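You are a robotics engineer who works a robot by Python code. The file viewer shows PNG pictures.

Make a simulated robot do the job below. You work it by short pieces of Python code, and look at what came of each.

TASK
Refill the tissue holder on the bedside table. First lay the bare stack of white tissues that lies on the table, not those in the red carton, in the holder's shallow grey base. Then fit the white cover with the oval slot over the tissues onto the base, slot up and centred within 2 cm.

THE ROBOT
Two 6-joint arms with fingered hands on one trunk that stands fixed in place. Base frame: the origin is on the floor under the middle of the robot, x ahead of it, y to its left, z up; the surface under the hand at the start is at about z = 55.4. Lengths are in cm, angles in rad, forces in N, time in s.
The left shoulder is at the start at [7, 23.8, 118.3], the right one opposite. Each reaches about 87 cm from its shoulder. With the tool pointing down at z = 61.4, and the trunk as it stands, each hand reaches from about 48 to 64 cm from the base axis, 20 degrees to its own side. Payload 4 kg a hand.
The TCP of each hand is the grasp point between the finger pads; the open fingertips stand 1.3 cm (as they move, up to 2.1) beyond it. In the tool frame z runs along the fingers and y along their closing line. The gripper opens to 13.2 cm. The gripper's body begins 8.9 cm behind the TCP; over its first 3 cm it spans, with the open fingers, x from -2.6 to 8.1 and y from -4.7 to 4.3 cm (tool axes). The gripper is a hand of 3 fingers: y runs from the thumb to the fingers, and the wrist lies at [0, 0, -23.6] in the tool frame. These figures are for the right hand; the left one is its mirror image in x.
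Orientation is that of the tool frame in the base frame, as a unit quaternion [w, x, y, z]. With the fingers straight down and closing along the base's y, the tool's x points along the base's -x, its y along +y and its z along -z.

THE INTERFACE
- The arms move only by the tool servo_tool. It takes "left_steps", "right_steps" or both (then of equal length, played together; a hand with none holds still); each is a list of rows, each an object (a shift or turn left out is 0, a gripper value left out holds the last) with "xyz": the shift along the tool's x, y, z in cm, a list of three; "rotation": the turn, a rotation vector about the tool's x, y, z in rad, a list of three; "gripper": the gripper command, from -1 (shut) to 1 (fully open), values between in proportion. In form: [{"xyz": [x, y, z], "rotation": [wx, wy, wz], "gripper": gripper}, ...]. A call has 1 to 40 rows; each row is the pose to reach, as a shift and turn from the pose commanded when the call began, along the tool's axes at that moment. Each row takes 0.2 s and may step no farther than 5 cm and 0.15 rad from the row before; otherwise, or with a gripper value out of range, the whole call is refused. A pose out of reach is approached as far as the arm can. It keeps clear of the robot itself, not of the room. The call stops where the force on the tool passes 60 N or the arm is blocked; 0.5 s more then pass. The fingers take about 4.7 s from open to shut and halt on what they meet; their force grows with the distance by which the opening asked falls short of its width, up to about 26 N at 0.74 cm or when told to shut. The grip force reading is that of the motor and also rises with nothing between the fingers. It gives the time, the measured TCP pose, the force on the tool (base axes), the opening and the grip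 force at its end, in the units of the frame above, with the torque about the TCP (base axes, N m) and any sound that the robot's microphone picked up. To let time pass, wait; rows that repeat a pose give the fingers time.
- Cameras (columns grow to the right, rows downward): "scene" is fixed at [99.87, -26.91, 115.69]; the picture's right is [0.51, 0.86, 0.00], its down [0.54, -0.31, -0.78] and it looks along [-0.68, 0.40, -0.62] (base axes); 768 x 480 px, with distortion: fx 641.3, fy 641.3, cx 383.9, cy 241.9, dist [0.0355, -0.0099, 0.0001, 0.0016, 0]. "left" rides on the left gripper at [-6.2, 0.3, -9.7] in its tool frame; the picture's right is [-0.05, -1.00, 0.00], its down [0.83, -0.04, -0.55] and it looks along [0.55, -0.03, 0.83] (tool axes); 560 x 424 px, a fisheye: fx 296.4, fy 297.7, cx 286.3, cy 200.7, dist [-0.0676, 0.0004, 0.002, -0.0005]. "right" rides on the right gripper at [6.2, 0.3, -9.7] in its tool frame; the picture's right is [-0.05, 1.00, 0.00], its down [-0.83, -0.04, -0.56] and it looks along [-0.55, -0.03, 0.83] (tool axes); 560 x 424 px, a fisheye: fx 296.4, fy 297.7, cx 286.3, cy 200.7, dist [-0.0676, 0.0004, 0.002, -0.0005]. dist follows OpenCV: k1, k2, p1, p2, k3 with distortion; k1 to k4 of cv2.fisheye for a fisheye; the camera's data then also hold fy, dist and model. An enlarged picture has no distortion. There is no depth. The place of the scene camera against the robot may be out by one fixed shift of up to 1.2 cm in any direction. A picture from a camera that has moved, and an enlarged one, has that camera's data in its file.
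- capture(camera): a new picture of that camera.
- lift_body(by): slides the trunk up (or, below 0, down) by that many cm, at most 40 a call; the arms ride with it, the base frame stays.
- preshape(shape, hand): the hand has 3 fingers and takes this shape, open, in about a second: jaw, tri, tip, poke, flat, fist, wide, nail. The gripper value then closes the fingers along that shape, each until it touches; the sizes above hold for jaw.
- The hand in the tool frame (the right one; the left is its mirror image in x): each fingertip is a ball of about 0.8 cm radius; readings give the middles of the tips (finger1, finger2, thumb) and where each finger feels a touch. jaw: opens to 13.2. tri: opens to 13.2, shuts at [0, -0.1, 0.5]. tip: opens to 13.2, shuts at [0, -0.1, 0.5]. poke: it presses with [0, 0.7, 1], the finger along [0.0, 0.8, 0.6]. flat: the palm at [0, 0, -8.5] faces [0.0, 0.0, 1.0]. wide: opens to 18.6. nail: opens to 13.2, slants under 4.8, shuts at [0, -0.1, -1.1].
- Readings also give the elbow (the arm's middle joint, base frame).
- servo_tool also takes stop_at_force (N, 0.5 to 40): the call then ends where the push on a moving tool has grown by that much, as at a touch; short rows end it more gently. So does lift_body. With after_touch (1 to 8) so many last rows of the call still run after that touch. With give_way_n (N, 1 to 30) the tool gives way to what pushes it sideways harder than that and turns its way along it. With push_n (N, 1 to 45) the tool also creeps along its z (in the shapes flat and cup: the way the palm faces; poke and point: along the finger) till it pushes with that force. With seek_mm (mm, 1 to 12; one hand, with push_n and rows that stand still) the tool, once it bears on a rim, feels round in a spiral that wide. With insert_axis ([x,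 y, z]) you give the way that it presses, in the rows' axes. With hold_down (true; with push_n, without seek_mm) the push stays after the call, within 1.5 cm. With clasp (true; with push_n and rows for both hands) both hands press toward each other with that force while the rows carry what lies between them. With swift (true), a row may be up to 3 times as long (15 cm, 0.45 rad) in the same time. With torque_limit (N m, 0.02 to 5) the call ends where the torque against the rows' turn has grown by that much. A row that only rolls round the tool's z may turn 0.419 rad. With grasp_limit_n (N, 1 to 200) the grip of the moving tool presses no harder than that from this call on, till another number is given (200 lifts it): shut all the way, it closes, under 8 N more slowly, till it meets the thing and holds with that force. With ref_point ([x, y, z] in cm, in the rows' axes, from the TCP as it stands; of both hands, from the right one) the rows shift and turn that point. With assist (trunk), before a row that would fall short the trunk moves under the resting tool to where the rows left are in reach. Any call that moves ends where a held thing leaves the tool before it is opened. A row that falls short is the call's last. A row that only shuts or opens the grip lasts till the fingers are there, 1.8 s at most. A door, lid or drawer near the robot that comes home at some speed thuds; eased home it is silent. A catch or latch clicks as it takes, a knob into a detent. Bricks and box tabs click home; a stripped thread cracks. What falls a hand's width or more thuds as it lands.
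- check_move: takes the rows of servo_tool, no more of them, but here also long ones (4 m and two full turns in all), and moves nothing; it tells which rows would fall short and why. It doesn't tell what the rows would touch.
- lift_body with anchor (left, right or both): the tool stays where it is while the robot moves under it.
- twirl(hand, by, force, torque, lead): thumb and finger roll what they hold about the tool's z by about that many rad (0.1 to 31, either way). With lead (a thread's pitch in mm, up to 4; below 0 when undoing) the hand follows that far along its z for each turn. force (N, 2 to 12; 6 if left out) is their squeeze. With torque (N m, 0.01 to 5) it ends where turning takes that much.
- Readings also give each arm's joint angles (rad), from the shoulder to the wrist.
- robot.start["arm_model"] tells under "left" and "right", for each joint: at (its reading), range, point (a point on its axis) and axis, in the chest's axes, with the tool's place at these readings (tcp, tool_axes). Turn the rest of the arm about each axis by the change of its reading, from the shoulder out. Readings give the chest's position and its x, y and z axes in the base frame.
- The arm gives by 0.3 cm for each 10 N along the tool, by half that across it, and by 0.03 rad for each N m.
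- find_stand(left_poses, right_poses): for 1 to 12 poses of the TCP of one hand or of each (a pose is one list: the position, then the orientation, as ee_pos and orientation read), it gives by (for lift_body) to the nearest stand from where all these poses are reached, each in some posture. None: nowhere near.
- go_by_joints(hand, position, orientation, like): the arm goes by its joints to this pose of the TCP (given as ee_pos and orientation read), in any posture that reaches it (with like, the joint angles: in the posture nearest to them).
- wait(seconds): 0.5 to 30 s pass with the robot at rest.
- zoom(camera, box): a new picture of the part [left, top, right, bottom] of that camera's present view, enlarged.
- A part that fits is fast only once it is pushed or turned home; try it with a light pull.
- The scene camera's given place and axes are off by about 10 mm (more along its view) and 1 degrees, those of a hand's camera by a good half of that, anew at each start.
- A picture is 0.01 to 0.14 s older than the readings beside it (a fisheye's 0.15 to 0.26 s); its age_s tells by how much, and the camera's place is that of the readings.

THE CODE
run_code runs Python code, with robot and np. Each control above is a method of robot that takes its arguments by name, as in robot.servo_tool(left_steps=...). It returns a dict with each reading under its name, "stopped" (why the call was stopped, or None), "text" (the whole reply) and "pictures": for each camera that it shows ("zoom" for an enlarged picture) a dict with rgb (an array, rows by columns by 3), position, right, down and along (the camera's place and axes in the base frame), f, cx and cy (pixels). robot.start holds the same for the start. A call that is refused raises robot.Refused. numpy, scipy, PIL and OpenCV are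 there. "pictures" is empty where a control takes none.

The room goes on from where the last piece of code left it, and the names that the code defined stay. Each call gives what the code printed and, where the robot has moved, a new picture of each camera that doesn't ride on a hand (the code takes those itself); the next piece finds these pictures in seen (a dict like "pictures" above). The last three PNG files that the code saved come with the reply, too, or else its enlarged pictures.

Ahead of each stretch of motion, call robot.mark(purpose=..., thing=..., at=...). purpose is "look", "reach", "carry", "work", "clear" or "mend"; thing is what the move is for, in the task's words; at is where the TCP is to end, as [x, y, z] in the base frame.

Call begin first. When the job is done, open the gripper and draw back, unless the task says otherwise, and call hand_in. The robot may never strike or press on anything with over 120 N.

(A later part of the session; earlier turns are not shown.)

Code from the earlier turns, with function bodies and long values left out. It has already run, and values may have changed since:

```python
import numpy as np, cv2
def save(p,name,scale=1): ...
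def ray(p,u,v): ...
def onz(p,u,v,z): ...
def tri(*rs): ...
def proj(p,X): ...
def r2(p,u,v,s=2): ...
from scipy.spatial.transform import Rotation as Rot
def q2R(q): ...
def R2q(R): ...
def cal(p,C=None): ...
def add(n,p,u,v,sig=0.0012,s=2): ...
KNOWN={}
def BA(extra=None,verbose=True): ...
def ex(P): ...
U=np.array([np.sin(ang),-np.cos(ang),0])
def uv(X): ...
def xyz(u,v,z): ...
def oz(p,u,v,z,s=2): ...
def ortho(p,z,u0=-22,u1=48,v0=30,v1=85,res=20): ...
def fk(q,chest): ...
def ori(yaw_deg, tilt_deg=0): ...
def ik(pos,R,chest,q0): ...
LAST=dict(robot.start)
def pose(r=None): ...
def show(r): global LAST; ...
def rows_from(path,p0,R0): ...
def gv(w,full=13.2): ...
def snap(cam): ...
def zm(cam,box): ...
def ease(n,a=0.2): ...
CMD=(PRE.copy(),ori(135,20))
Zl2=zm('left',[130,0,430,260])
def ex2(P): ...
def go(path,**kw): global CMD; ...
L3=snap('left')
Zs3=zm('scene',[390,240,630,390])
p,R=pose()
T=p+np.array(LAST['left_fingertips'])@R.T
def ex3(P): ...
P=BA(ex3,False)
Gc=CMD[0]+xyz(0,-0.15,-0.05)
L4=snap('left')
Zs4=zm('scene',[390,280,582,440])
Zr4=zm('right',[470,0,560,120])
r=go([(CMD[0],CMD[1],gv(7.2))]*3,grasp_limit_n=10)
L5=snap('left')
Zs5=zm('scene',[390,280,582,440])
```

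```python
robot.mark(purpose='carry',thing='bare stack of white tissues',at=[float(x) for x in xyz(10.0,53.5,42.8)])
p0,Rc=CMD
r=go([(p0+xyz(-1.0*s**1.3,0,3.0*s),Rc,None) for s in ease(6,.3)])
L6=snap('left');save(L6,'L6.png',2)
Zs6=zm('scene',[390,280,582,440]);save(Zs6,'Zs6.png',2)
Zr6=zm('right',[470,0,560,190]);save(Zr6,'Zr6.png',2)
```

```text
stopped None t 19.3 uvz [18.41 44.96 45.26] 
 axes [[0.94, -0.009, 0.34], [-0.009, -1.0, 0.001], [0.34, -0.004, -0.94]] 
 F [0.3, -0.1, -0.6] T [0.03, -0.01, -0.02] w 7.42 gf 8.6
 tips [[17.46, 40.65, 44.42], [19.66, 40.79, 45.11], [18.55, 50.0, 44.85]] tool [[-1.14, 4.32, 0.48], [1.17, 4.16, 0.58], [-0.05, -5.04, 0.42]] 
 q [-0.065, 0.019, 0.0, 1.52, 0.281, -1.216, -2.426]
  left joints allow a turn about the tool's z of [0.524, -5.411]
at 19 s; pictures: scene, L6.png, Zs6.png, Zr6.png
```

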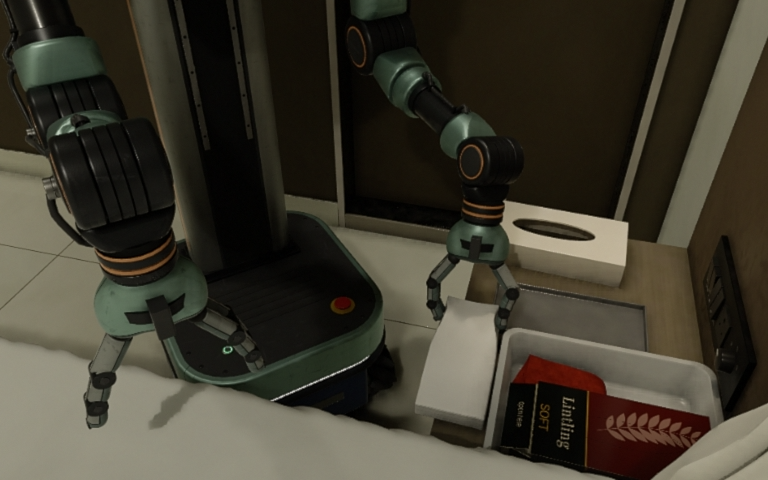

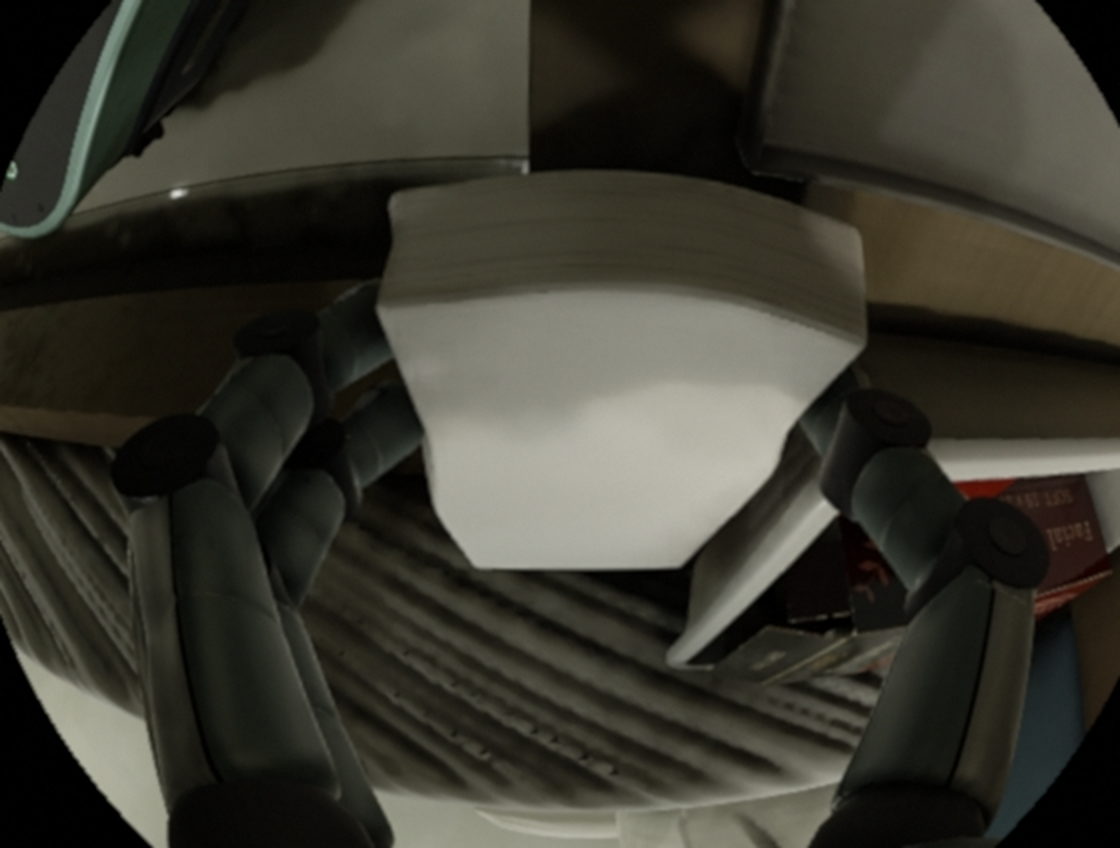

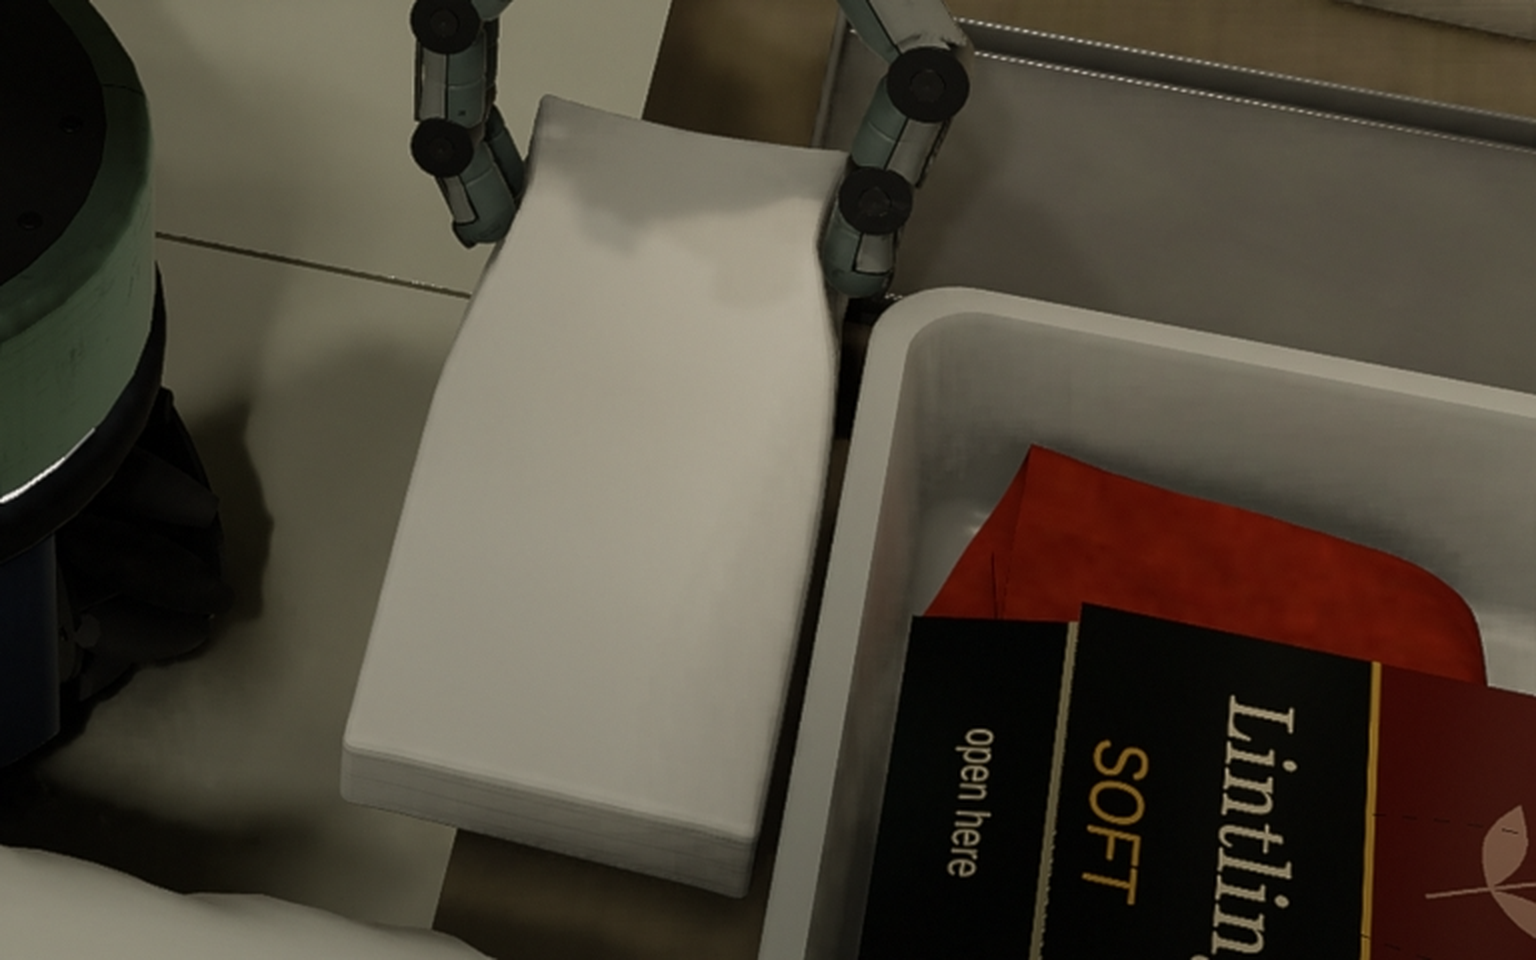

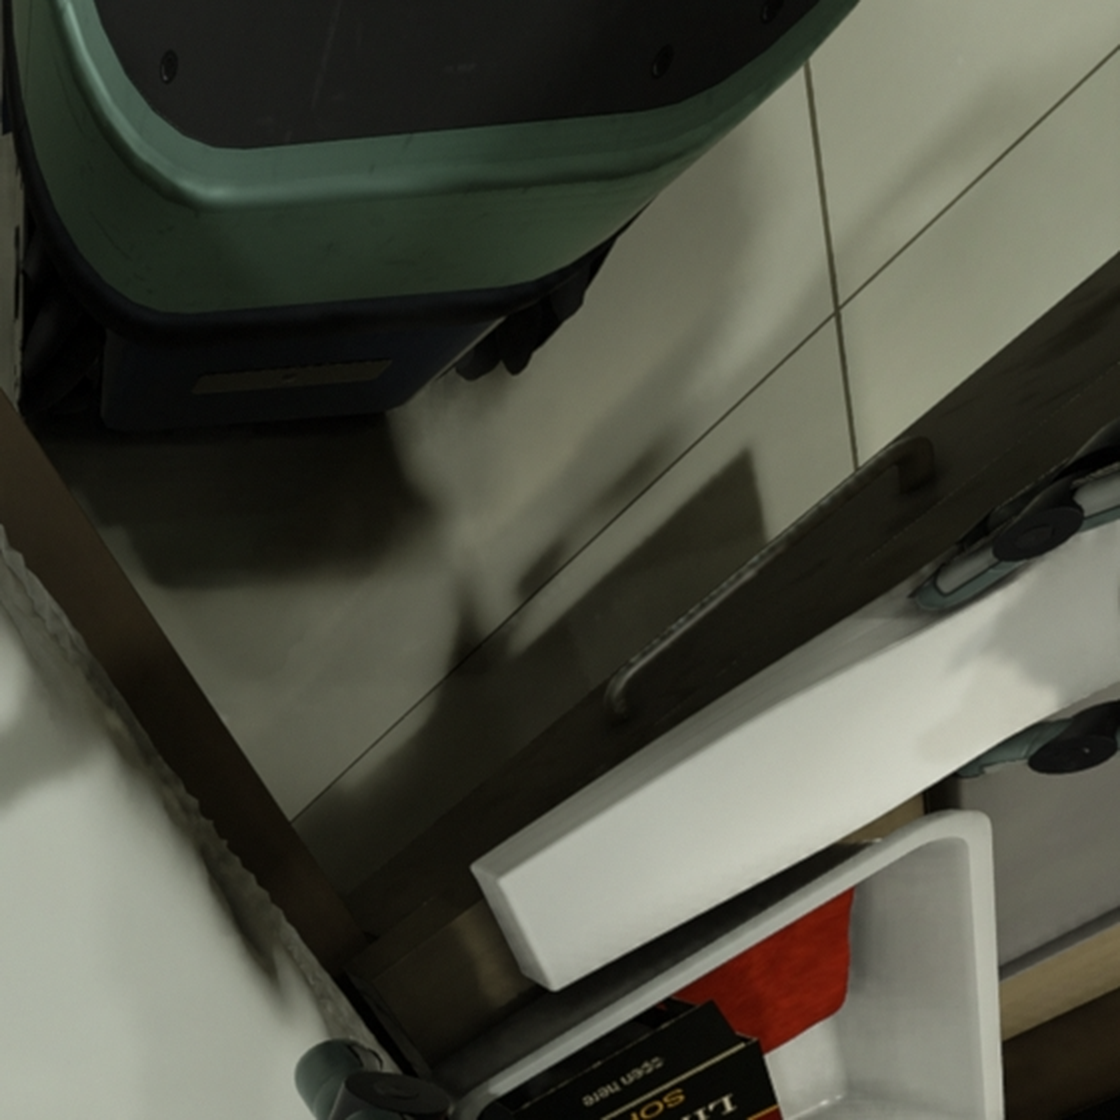

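```python
def t3(*obs):
    x,e=tri(*[r2(cal(p),*a) for p,a in obs]);return uv(x),np.round(e,2)
print('D',t3((Zs6,(342,746)),(L6,(474,568)),(Zr6,(494,876))))
print('C',t3((Zs6,(757,838)),(L6,(681,568)),(Zr6,(557,991))))
print("D'",t3((Zs6,(341,799)),(Zr6,(471,868))))
print("C'",t3((Zs6,(746,899)),(Zr6,(524,974))))
print('A',t3((Zs6,(545,93)),(L6,(377,306))))
print('B',t3((Zs6,(850,151)),(L6,(867,346))))
print('before: D',t3((Zs4,(321,775)),(L4,(464,625)),(Zr4,(372,1036))),"D'",t3((Zs4,(319,848)),(Zr4,(333,1025))))
```

```text
D (array([34.55, 40.67, 42.83]), array([0.08, 0.15, 0.2 ]))
C (array([34.36, 50.13, 42.8 ]), array([0.12, 0.01, 0.12]))
D' (array([34.15, 40.72, 40.42]), array([0.06, 0.06]))
C' (array([34.05, 50.1 , 40.06]), array([0.08, 0.08]))
A (array([15.53, 41.47, 45.92]), array([0.02, 0.02]))
B (array([15.73, 49.31, 46.11]), array([0.02, 0.02]))
before: D (array([35.45, 40.52, 42.79]), array([0.05, 0.03, 0.05])) D' (array([35.38, 40.51, 40.09]), array([0.04, 0.04]))
at 19 s; pictures: none, as the robot has not moved
```

```python
p0,Rc=CMD
r=go([(p0+xyz(-5.0*s,-0.1*s,5.5*s),ori(134.55,20+3*s),None) for s in ease(10,.3)])
L7=snap('left');save(L7,'L7.png',2)
Zs7=zm('scene',[390,240,582,420]);save(Zs7,'Zs7.png',2)
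Zr7=zm('right',[440,0,560,230]);save(Zr7,'Zr7.png',2)
```

```text
stopped None t 21.6 uvz [13.44 44.82 50.73] 
 axes [[0.922, -0.005, 0.387], [-0.006, -1.0, 0.002], [0.387, -0.004, -0.922]] 
 F [-1.1, 0.3, 0.0] T [-0.02, 0.02, 0.0] w 7.4 gf 7.6
 tips [[12.51, 40.32, 49.69], [14.67, 40.81, 50.71], [13.59, 49.86, 50.31]] tool [[-1.24, 4.51, 0.62], [1.14, 4.01, 0.51], [-0.05, -5.04, 0.42]] 
 q [-0.22, 0.187, 0.0, 1.819, 0.461, -1.304, -2.349]
  left joints allow a turn about the tool's z of [0.524, -5.236]
at 22 s; pictures: scene, L7.png, Zs7.png, Zr7.png
```

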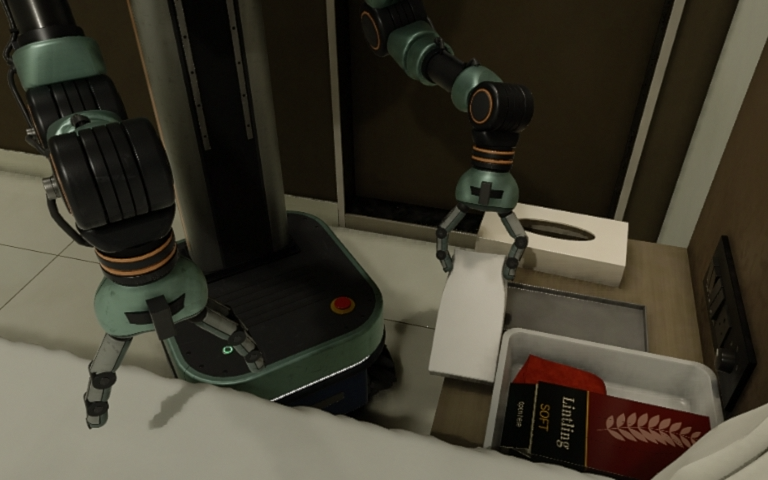

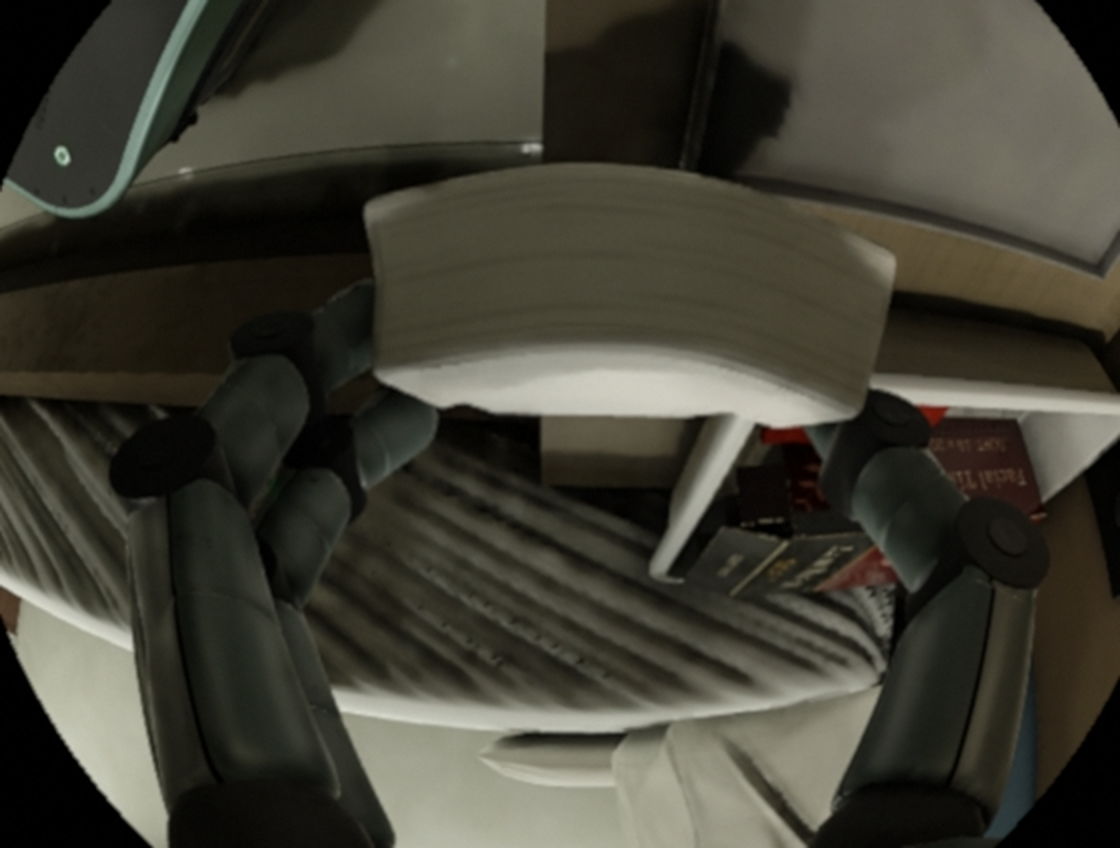

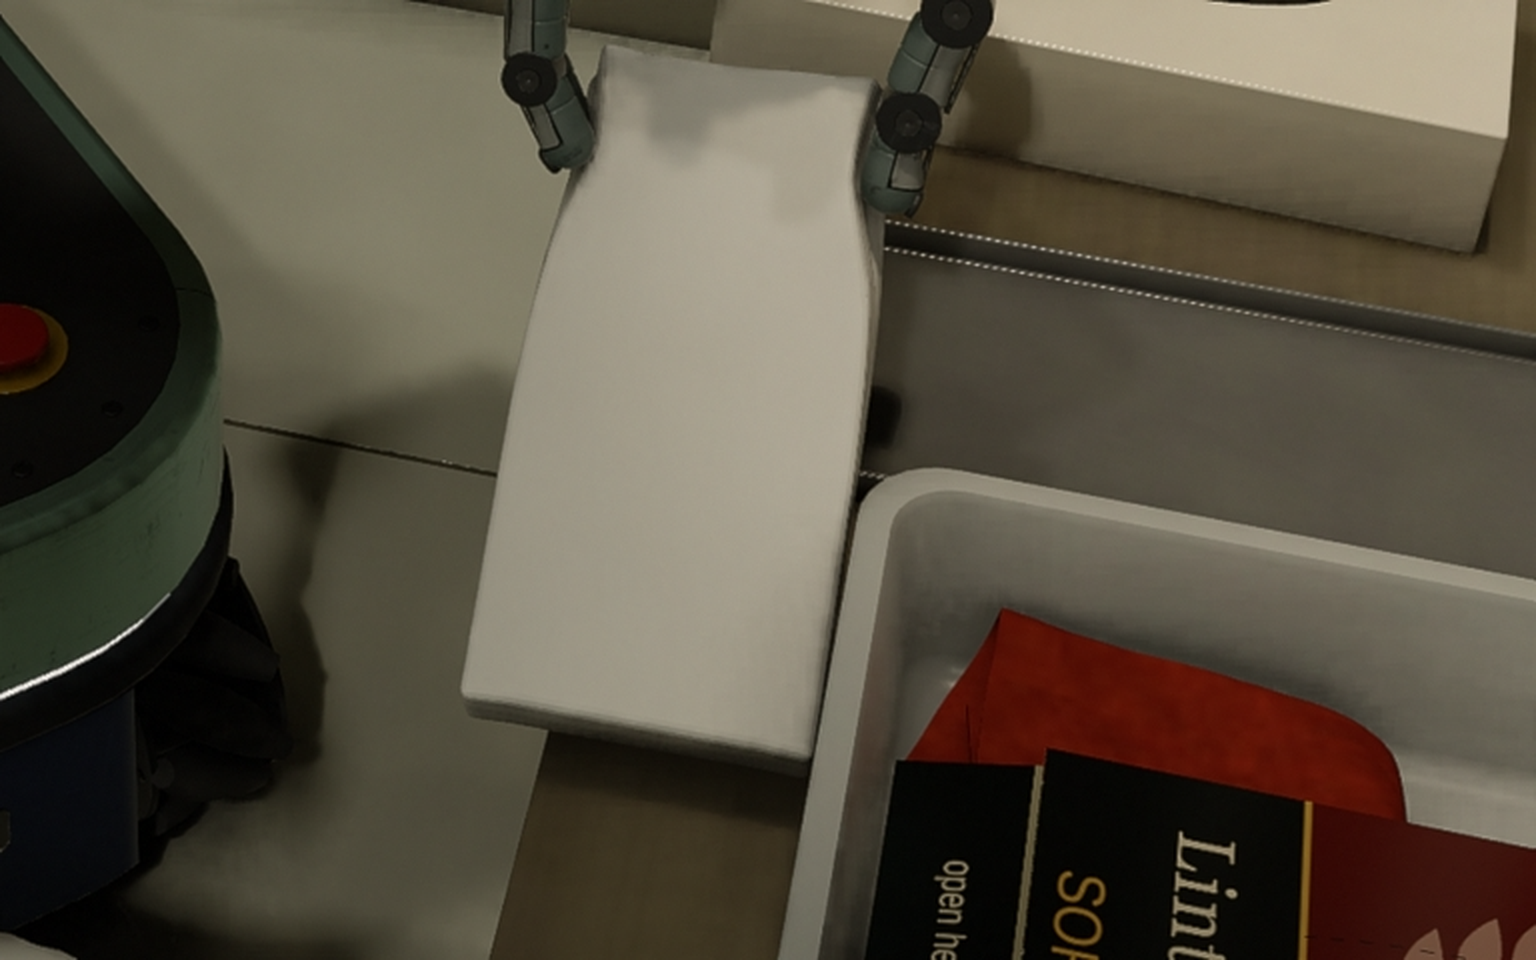

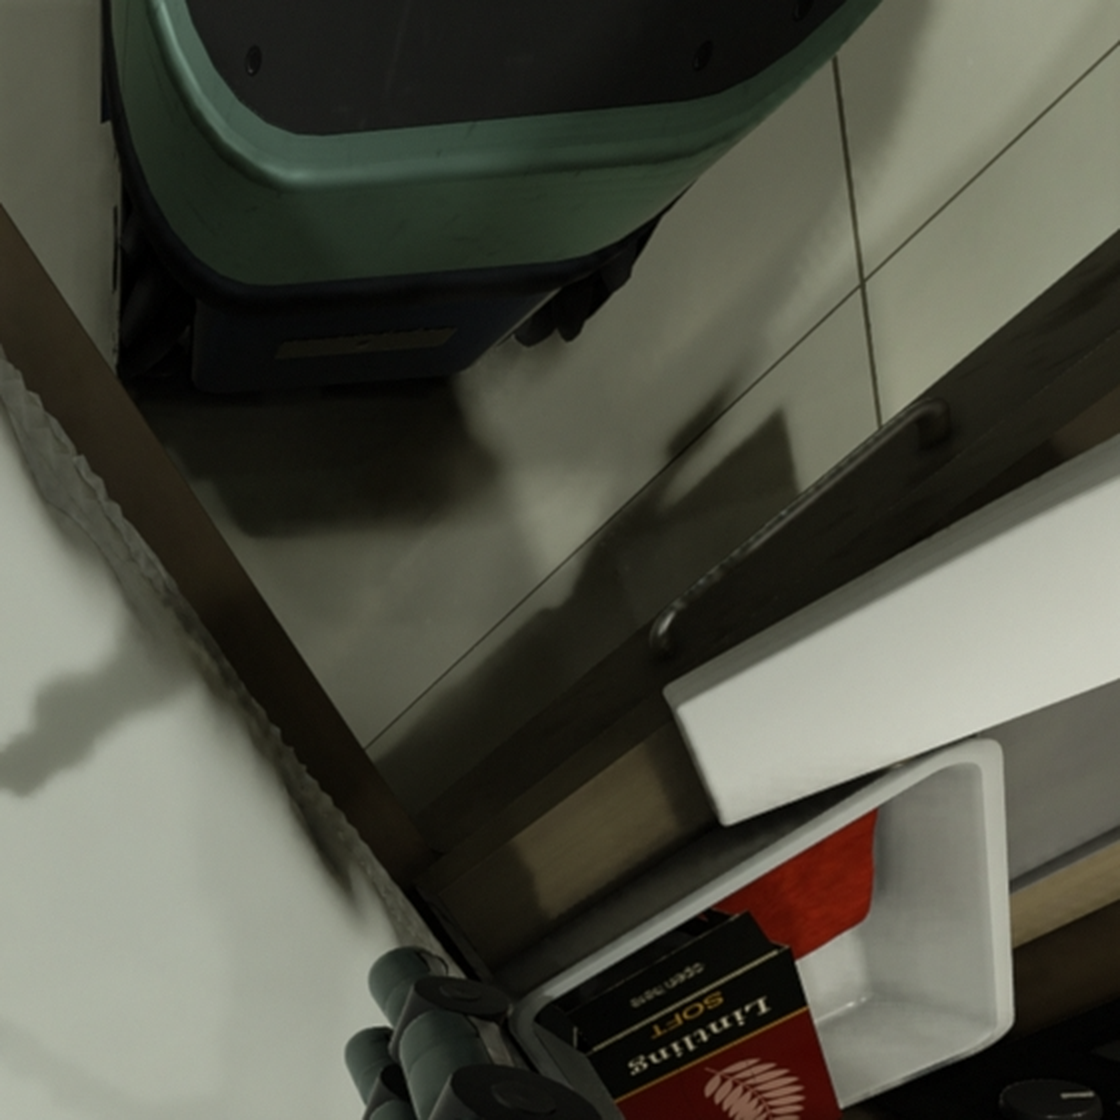

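```python
print('D',t3((Zs7,(461,691)),(Zr7,(676,709))))
print('C',t3((Zs7,(812,757)),(Zr7,(724,828))))
print("D'",t3((Zs7,(466,715)),(Zr7,(662,690))))
print('A',t3((Zs7,(606,46)),(L7,(373,372))))
print('B',t3((Zs7,(876,80)),(L7,(864,415))))
Zr7b=zm('right',[500,40,560,130]);save(Zr7b,'Zr7b.png',2)
Zs7b=zm('scene',[420,220,548,300]);save(Zs7b,'Zs7b.png',2)
```

```text
D (array([27.85, 41.12, 42.4 ]), array([0.02, 0.02]))
C (array([27.6 , 50.53, 42.51]), array([0.01, 0.01]))
D' (array([26.62, 41.11, 40.08]), array([0.02, 0.02]))
A (array([11.3 , 41.32, 51.88]), array([0.02, 0.02]))
B (array([11.22, 49.12, 52.37]), array([0.15, 0.15]))
at 22 s; pictures: Zr7b.png, Zs7b.png
```

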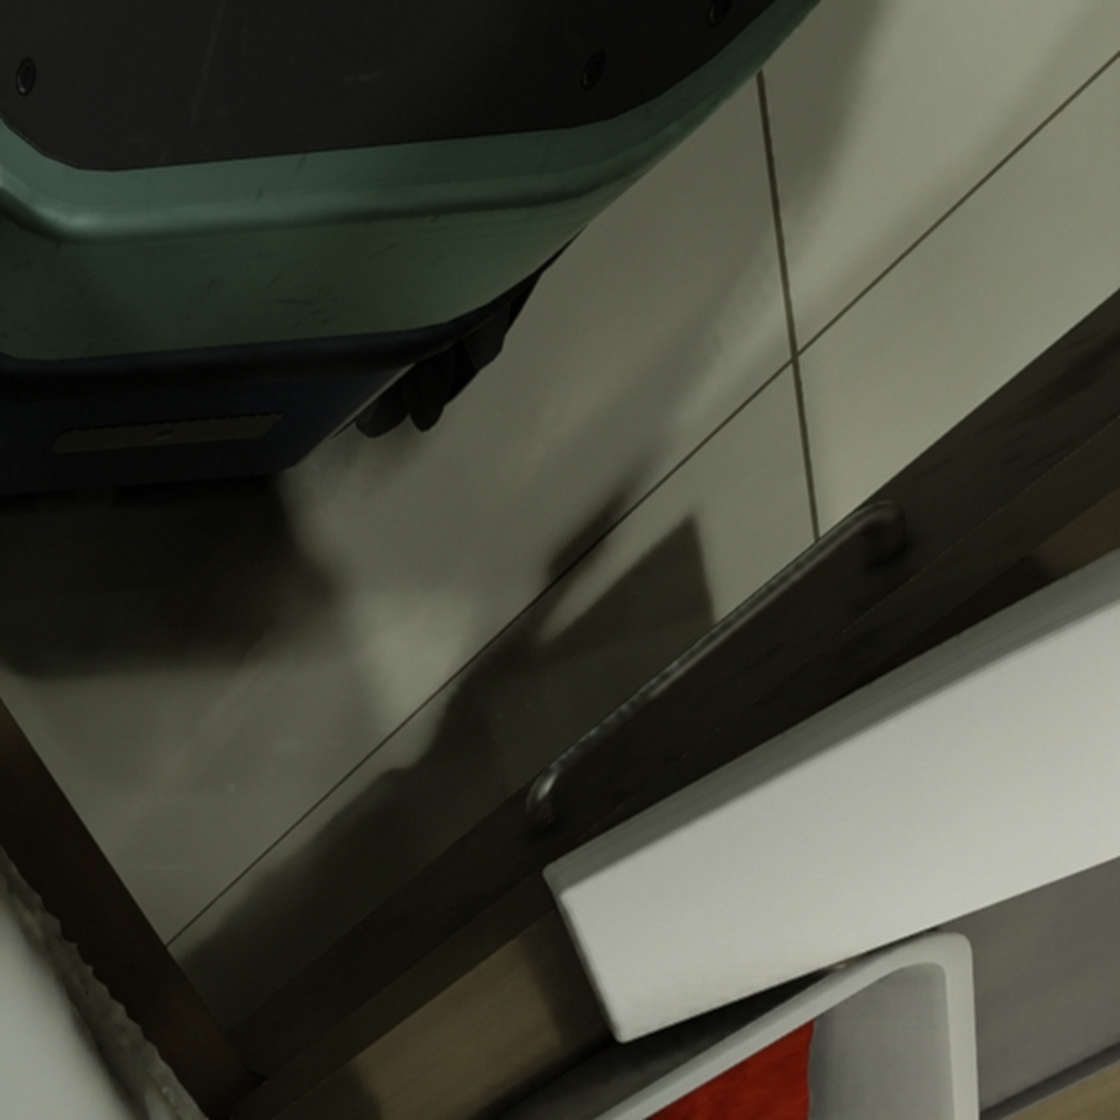

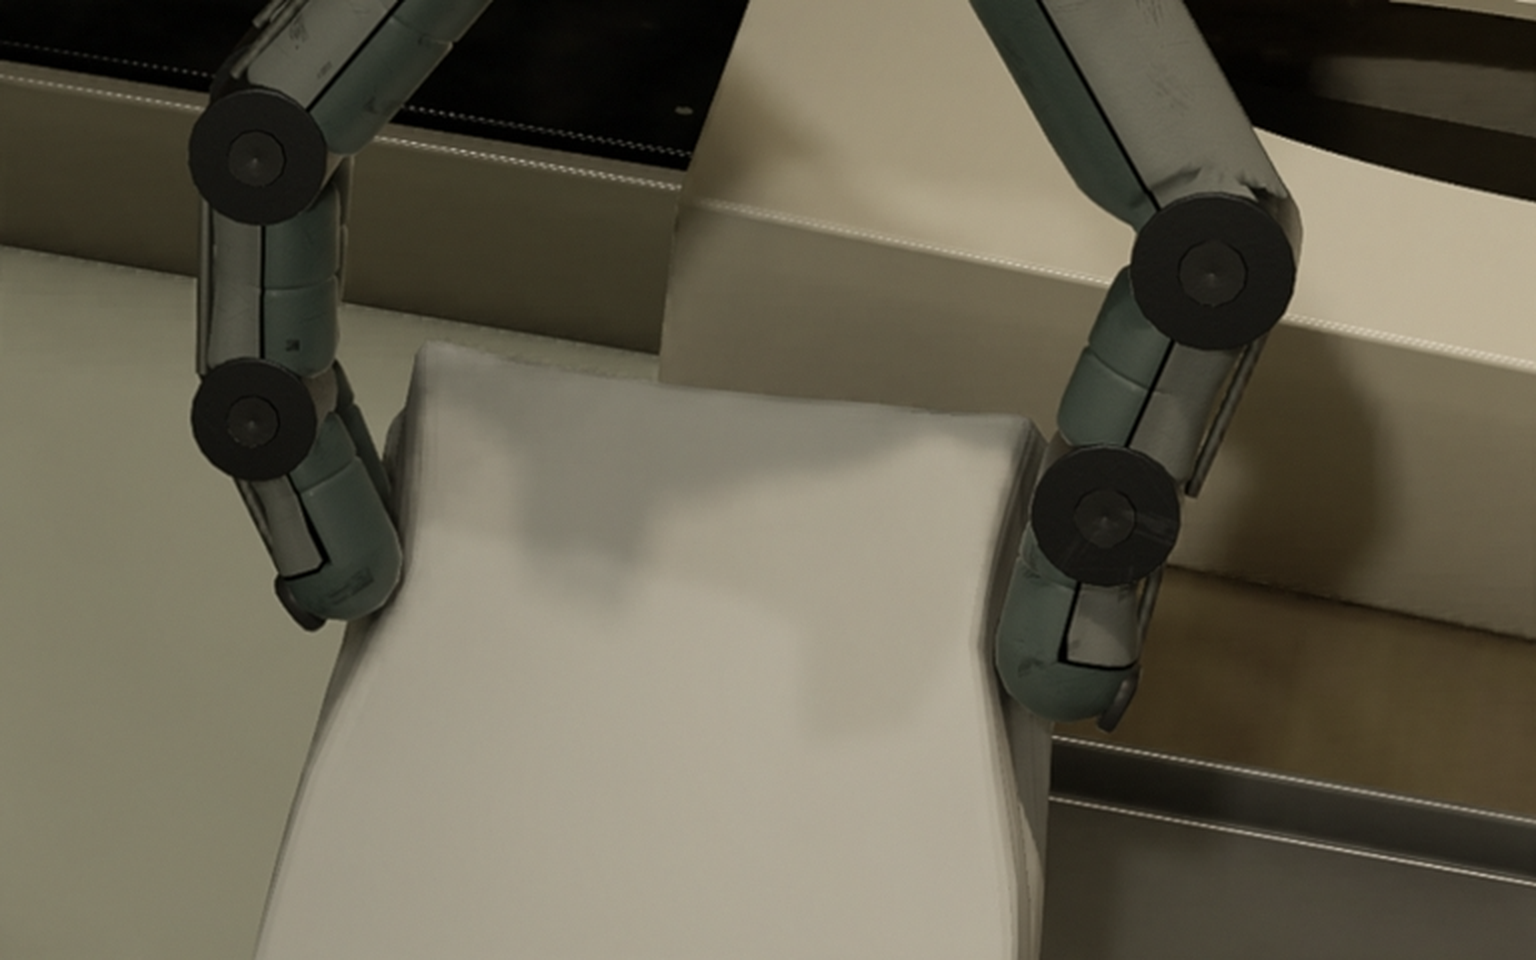

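```python
p0,Rc=CMD;a0=uv(p0);print(a0)
E=np.array([9.4,46.2,43.6])
robot.mark(purpose='carry',thing='bare stack of white tissues',at=[float(x) for x in xyz(*E)])
def roll_u(deg): return Rot.from_rotvec(U*np.radians(deg)).as_matrix()   # positive raises the +v side
path=[]
for s in ease(11,.3):
    su=1-(1-s)**1.6
    path.append((xyz(a0[0]+(E[0]-a0[0])*su,a0[1]+(E[1]-a0[1])*s**1.3,a0[2]+(E[2]-a0[2])*s),roll_u(7*s)@ori(134.55-3*s,23-3*s),None))
r=go(path)
L8=snap('left');save(L8,'L8.png',2)
Zs8=zm('scene',[390,240,582,420]);save(Zs8,'Zs8.png',2)
```

```text
[13.38 44.77 50.77]
stopped None t 24.3 uvz [ 9.25 46.17 43.79] 
 axes [[0.939, -0.1, 0.329], [-0.062, -0.99, -0.124], [0.338, 0.096, -0.936]] 
 F [-1.7, -0.1, 2.5] T [-0.09, 0.03, -0.07] w 7.36 gf 5.7
 tips [[8.0, 41.71, 42.38], [10.31, 42.37, 43.37], [9.72, 51.11, 44.12]] tool [[-1.19, 4.67, 0.47], [1.24, 3.75, 0.39], [0.06, -4.96, 0.33]] 
 q [-0.267, 0.194, 0.0, 1.637, 0.386, -1.056, -2.496]
  left joints allow a turn about the tool's z of [0.524, -5.411]
at 24 s; pictures: scene, L8.png, Zs8.png
```

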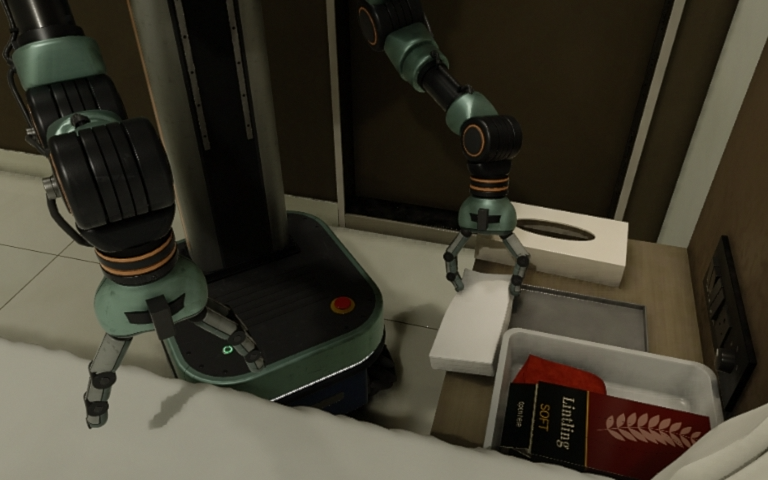

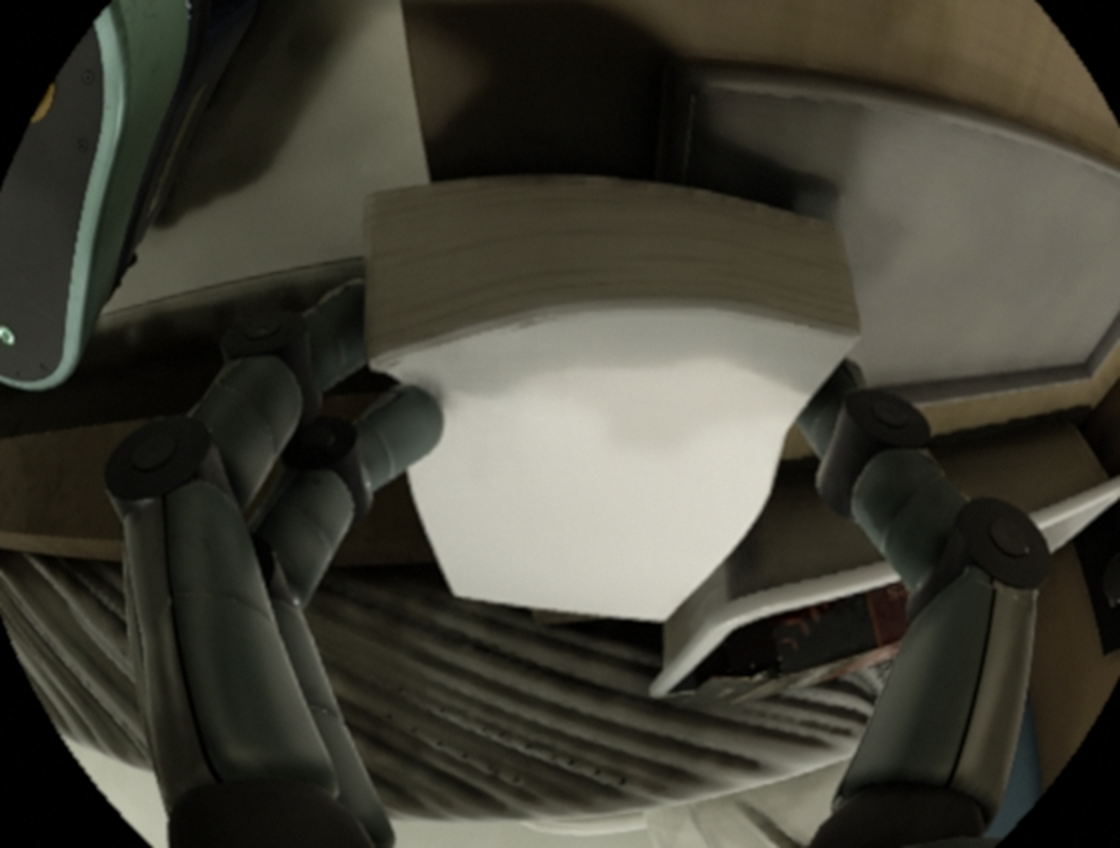

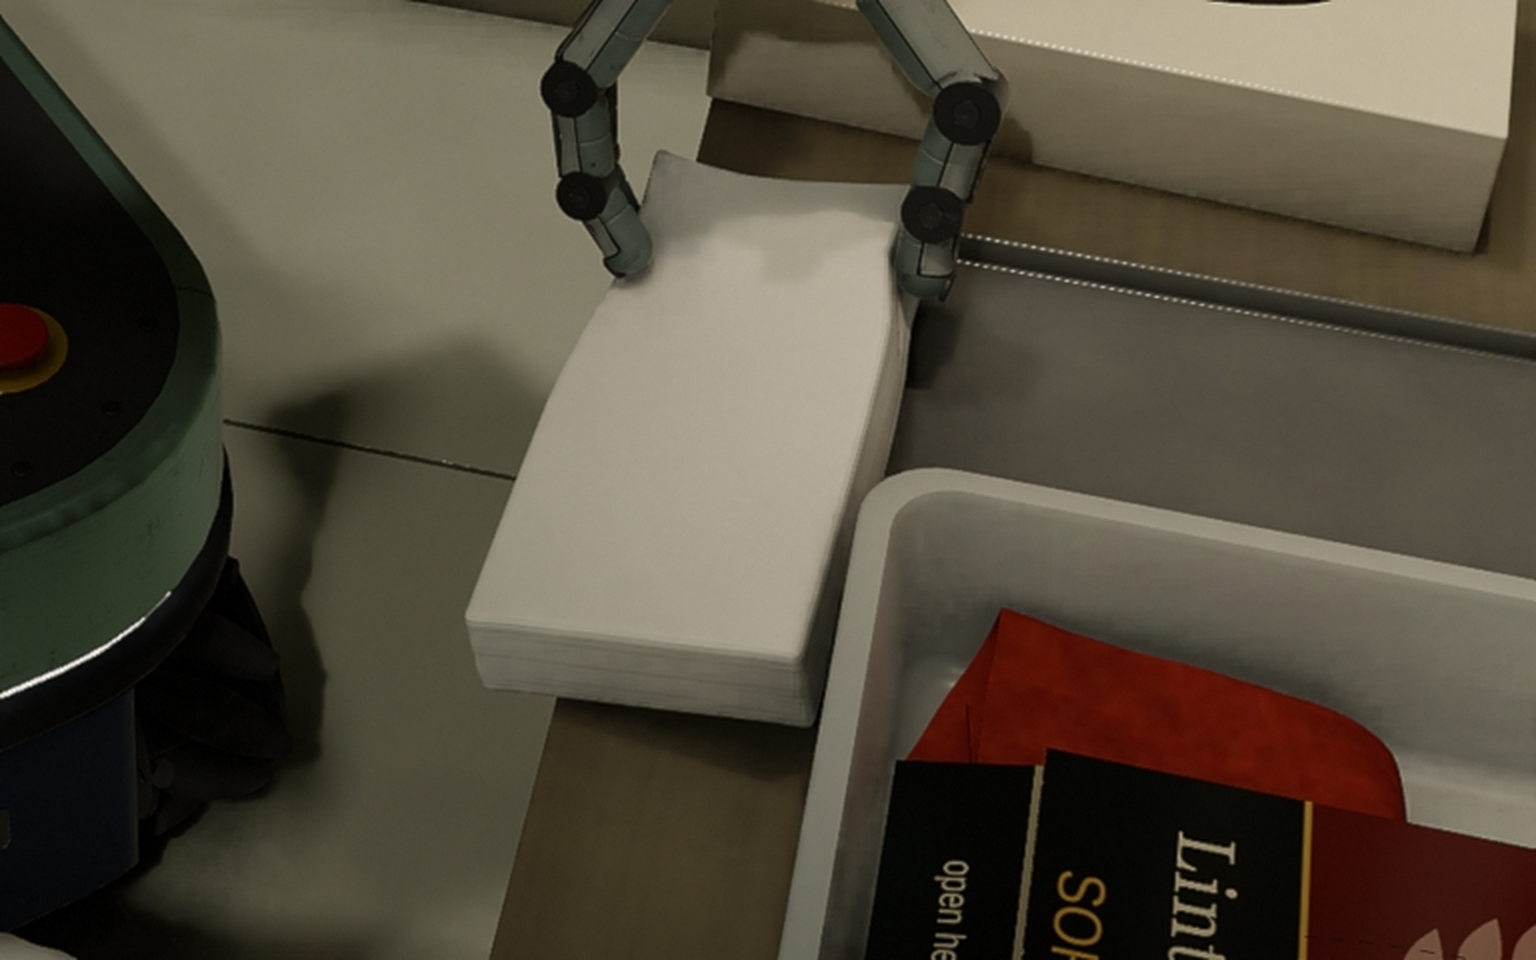

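```python
print('D',t3((Zs8,(465,619)),(L8,(455,595))));print('C',t3((Zs8,(803,660)),(L8,(665,620))))
print('A',t3((Zs8,(661,149)),(L8,(368,362))))
robot.mark(purpose='reach',thing='bare stack of white tissues',at=[float(x) for x in xyz(15.8,45.7,42.8)])
p0,Rc=CMD
r=go([(p0,Rc,gv(12.0))]*2)
L9=snap('left');save(L9,'L9.png',2)
Zs9=zm('scene',[390,240,582,420]);save(Zs9,'Zs9.png',2)
```

```text
D (array([25.1 , 40.63, 42.18]), array([0.02, 0.02]))
C (array([25.88, 49.78, 44.19]), array([0.08, 0.08]))
A (array([ 6.84, 42.7 , 44.65]), array([0.01, 0.01]))
stopped None t 26.0 uvz [ 9.26 46.23 43.78] 
 axes [[0.939, -0.1, 0.329], [-0.062, -0.99, -0.124], [0.338, 0.096, -0.936]] 
 F [-0.1, -0.4, 0.9] T [-0.02, -0.01, -0.01] w 12.04 gf 0.0
 tips [[7.84, 39.65, 42.07], [10.12, 39.44, 42.85], [9.9, 53.1, 44.28]] tool [[-1.24, 6.82, 0.49], [1.18, 6.79, 0.51], [0.08, -6.9, 0.41]] 
 q [-0.265, 0.195, 0.0, 1.635, 0.384, -1.058, -2.496]
  left_mean force [-0.19, -0.19, 1.04]
  right_mean force [-0.08, -0.01, 0.29]
  left joints allow a turn about the tool's z of [0.524, -5.411]
at 26 s; pictures: scene, L9.png, Zs9.png
```

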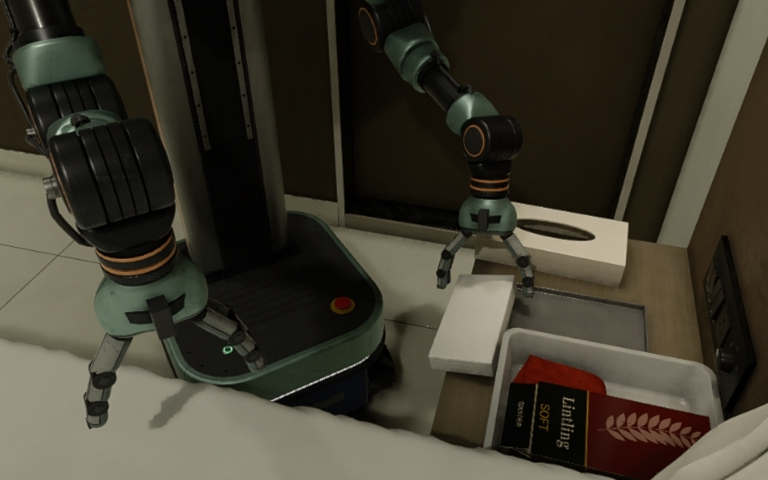

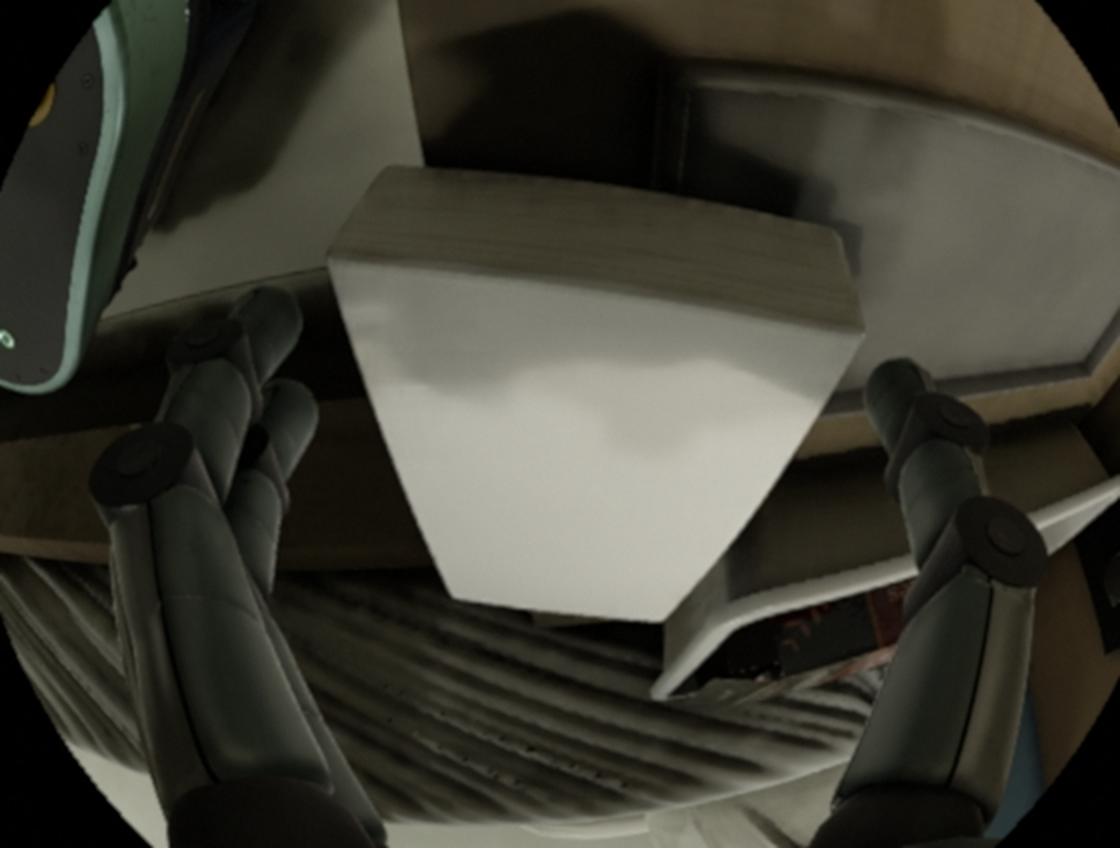

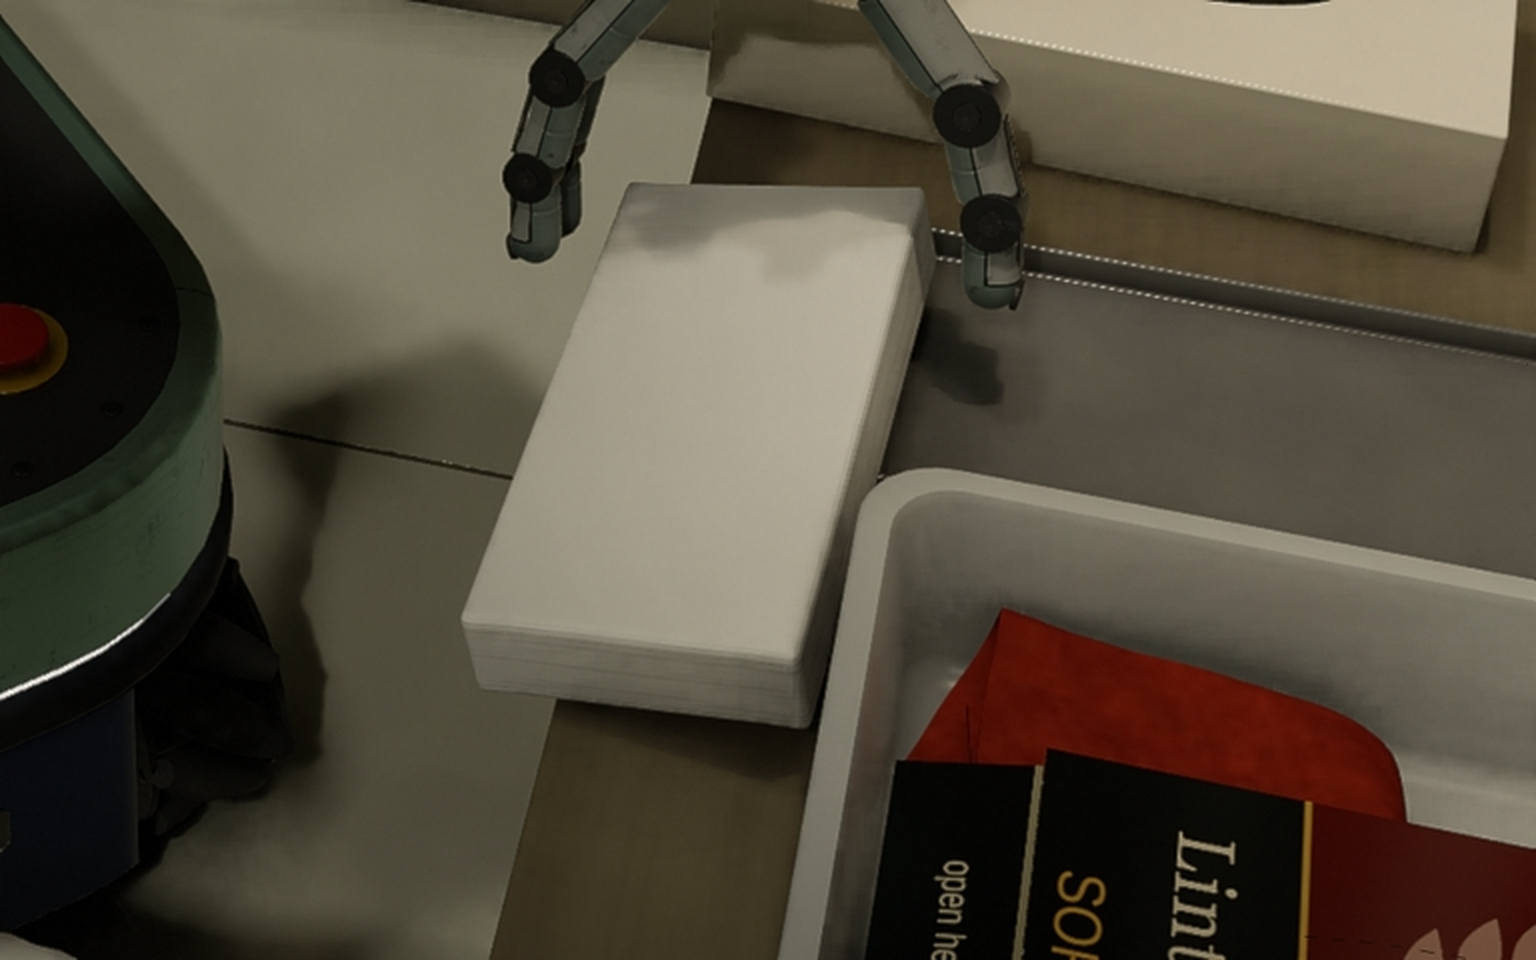

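```python
cs=[t3((Zs9,a),(L9,b)) for a,b in [((627,182),(326,261)),((921,187),(866,335)),((797,662),(664,621)),((460,620),(453,596))]]
for c in cs: print(c)
a,b,c,d=[xyz(*k[0]) for k in cs]
ctr=(a+b+c+d)/4;ex_=(c+d-a-b);ex_/=np.linalg.norm(ex_);ey_=(a+d-b-c);ey_-=ex_*(ey_@ex_);ey_/=np.linalg.norm(ey_);ez_=np.cross(ex_,ey_)
RG=np.array([ex_,ey_,ez_]).T;print(uv(ctr),uv(RG.T))
G2=ctr+ez_*(1.25-0.47)+ey_*0.05
print(uv(G2),'thumb',uv(G2-6.9*ey_+.45*ez_))
assert abs(uv(G2)[0]-16.2)<0.8
robot.mark(purpose='reach',thing='bare stack of white tissues',at=[float(x) for x in G2])
def slerp(Ra,Rb,s): return Ra@Rot.from_rotvec(Rot.from_matrix(Ra.T@Rb).as_rotvec()*s).as_matrix()
pm,Rm=pose();p0,Rc=CMD;off=pm-p0;print('offset',uv(off))
path=[(p0+(G2-off-p0)*s,slerp(Rc,RG,s),gv(12-0.8*s)) for s in ease(8,.3)]
print(robot.check_move(left_steps=rows_from(path,*CMD))['text'])
r=go(path)
L10=snap('left');save(L10,'L10.png',2)
Zs10=zm('scene',[390,240,582,420]);save(Zs10,'Zs10.png',2)
```

```text
(array([ 6.3, 41.7, 42.6]), array([0.01, 0.01]))
(array([ 6.85, 50.66, 44.96]), array([0.03, 0.03]))
(array([25.91, 49.67, 44.11]), array([0.05, 0.05]))
(array([25.11, 40.49, 42.1 ]), array([0.02, 0.02]))
[16.04 45.63 43.44] [[ 1.   -0.06 -0.04]
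 [-0.06 -0.97 -0.23]
 [-0.02  0.24 -0.97]]
[16.02 45.77 42.67] thumb [16.46 52.56 43.85]
offset [-0.14  0.03  0.18]
every row is in reach
left fingertips at the last pose, as now bent (base frame): [[38.2, 17.6, 40.4], [39.7, 15.8, 40.4], [49.0, 25.4, 43.7]]
stopped None t 27.9 uvz [16.16 45.74 42.56] 
 axes [[0.998, -0.059, -0.035], [-0.066, -0.969, -0.237], [-0.02, 0.239, -0.971]] 
 F [-0.3, 0.1, 0.1] T [-0.02, 0.02, -0.03] w 11.31 gf 0.1
 tips [[14.51, 39.74, 40.61], [16.92, 39.49, 40.43], [16.61, 52.29, 43.66]] tool [[-1.22, 6.39, 0.49], [1.21, 6.51, 0.56], [0.03, -6.64, 0.49]] 
 q [-0.009, -0.175, 0.0, 1.377, -0.377, -1.223, -2.33]
  left joints allow a turn about the tool's z of [0.524, -5.236]
at 28 s; pictures: scene, L10.png, Zs10.png
```

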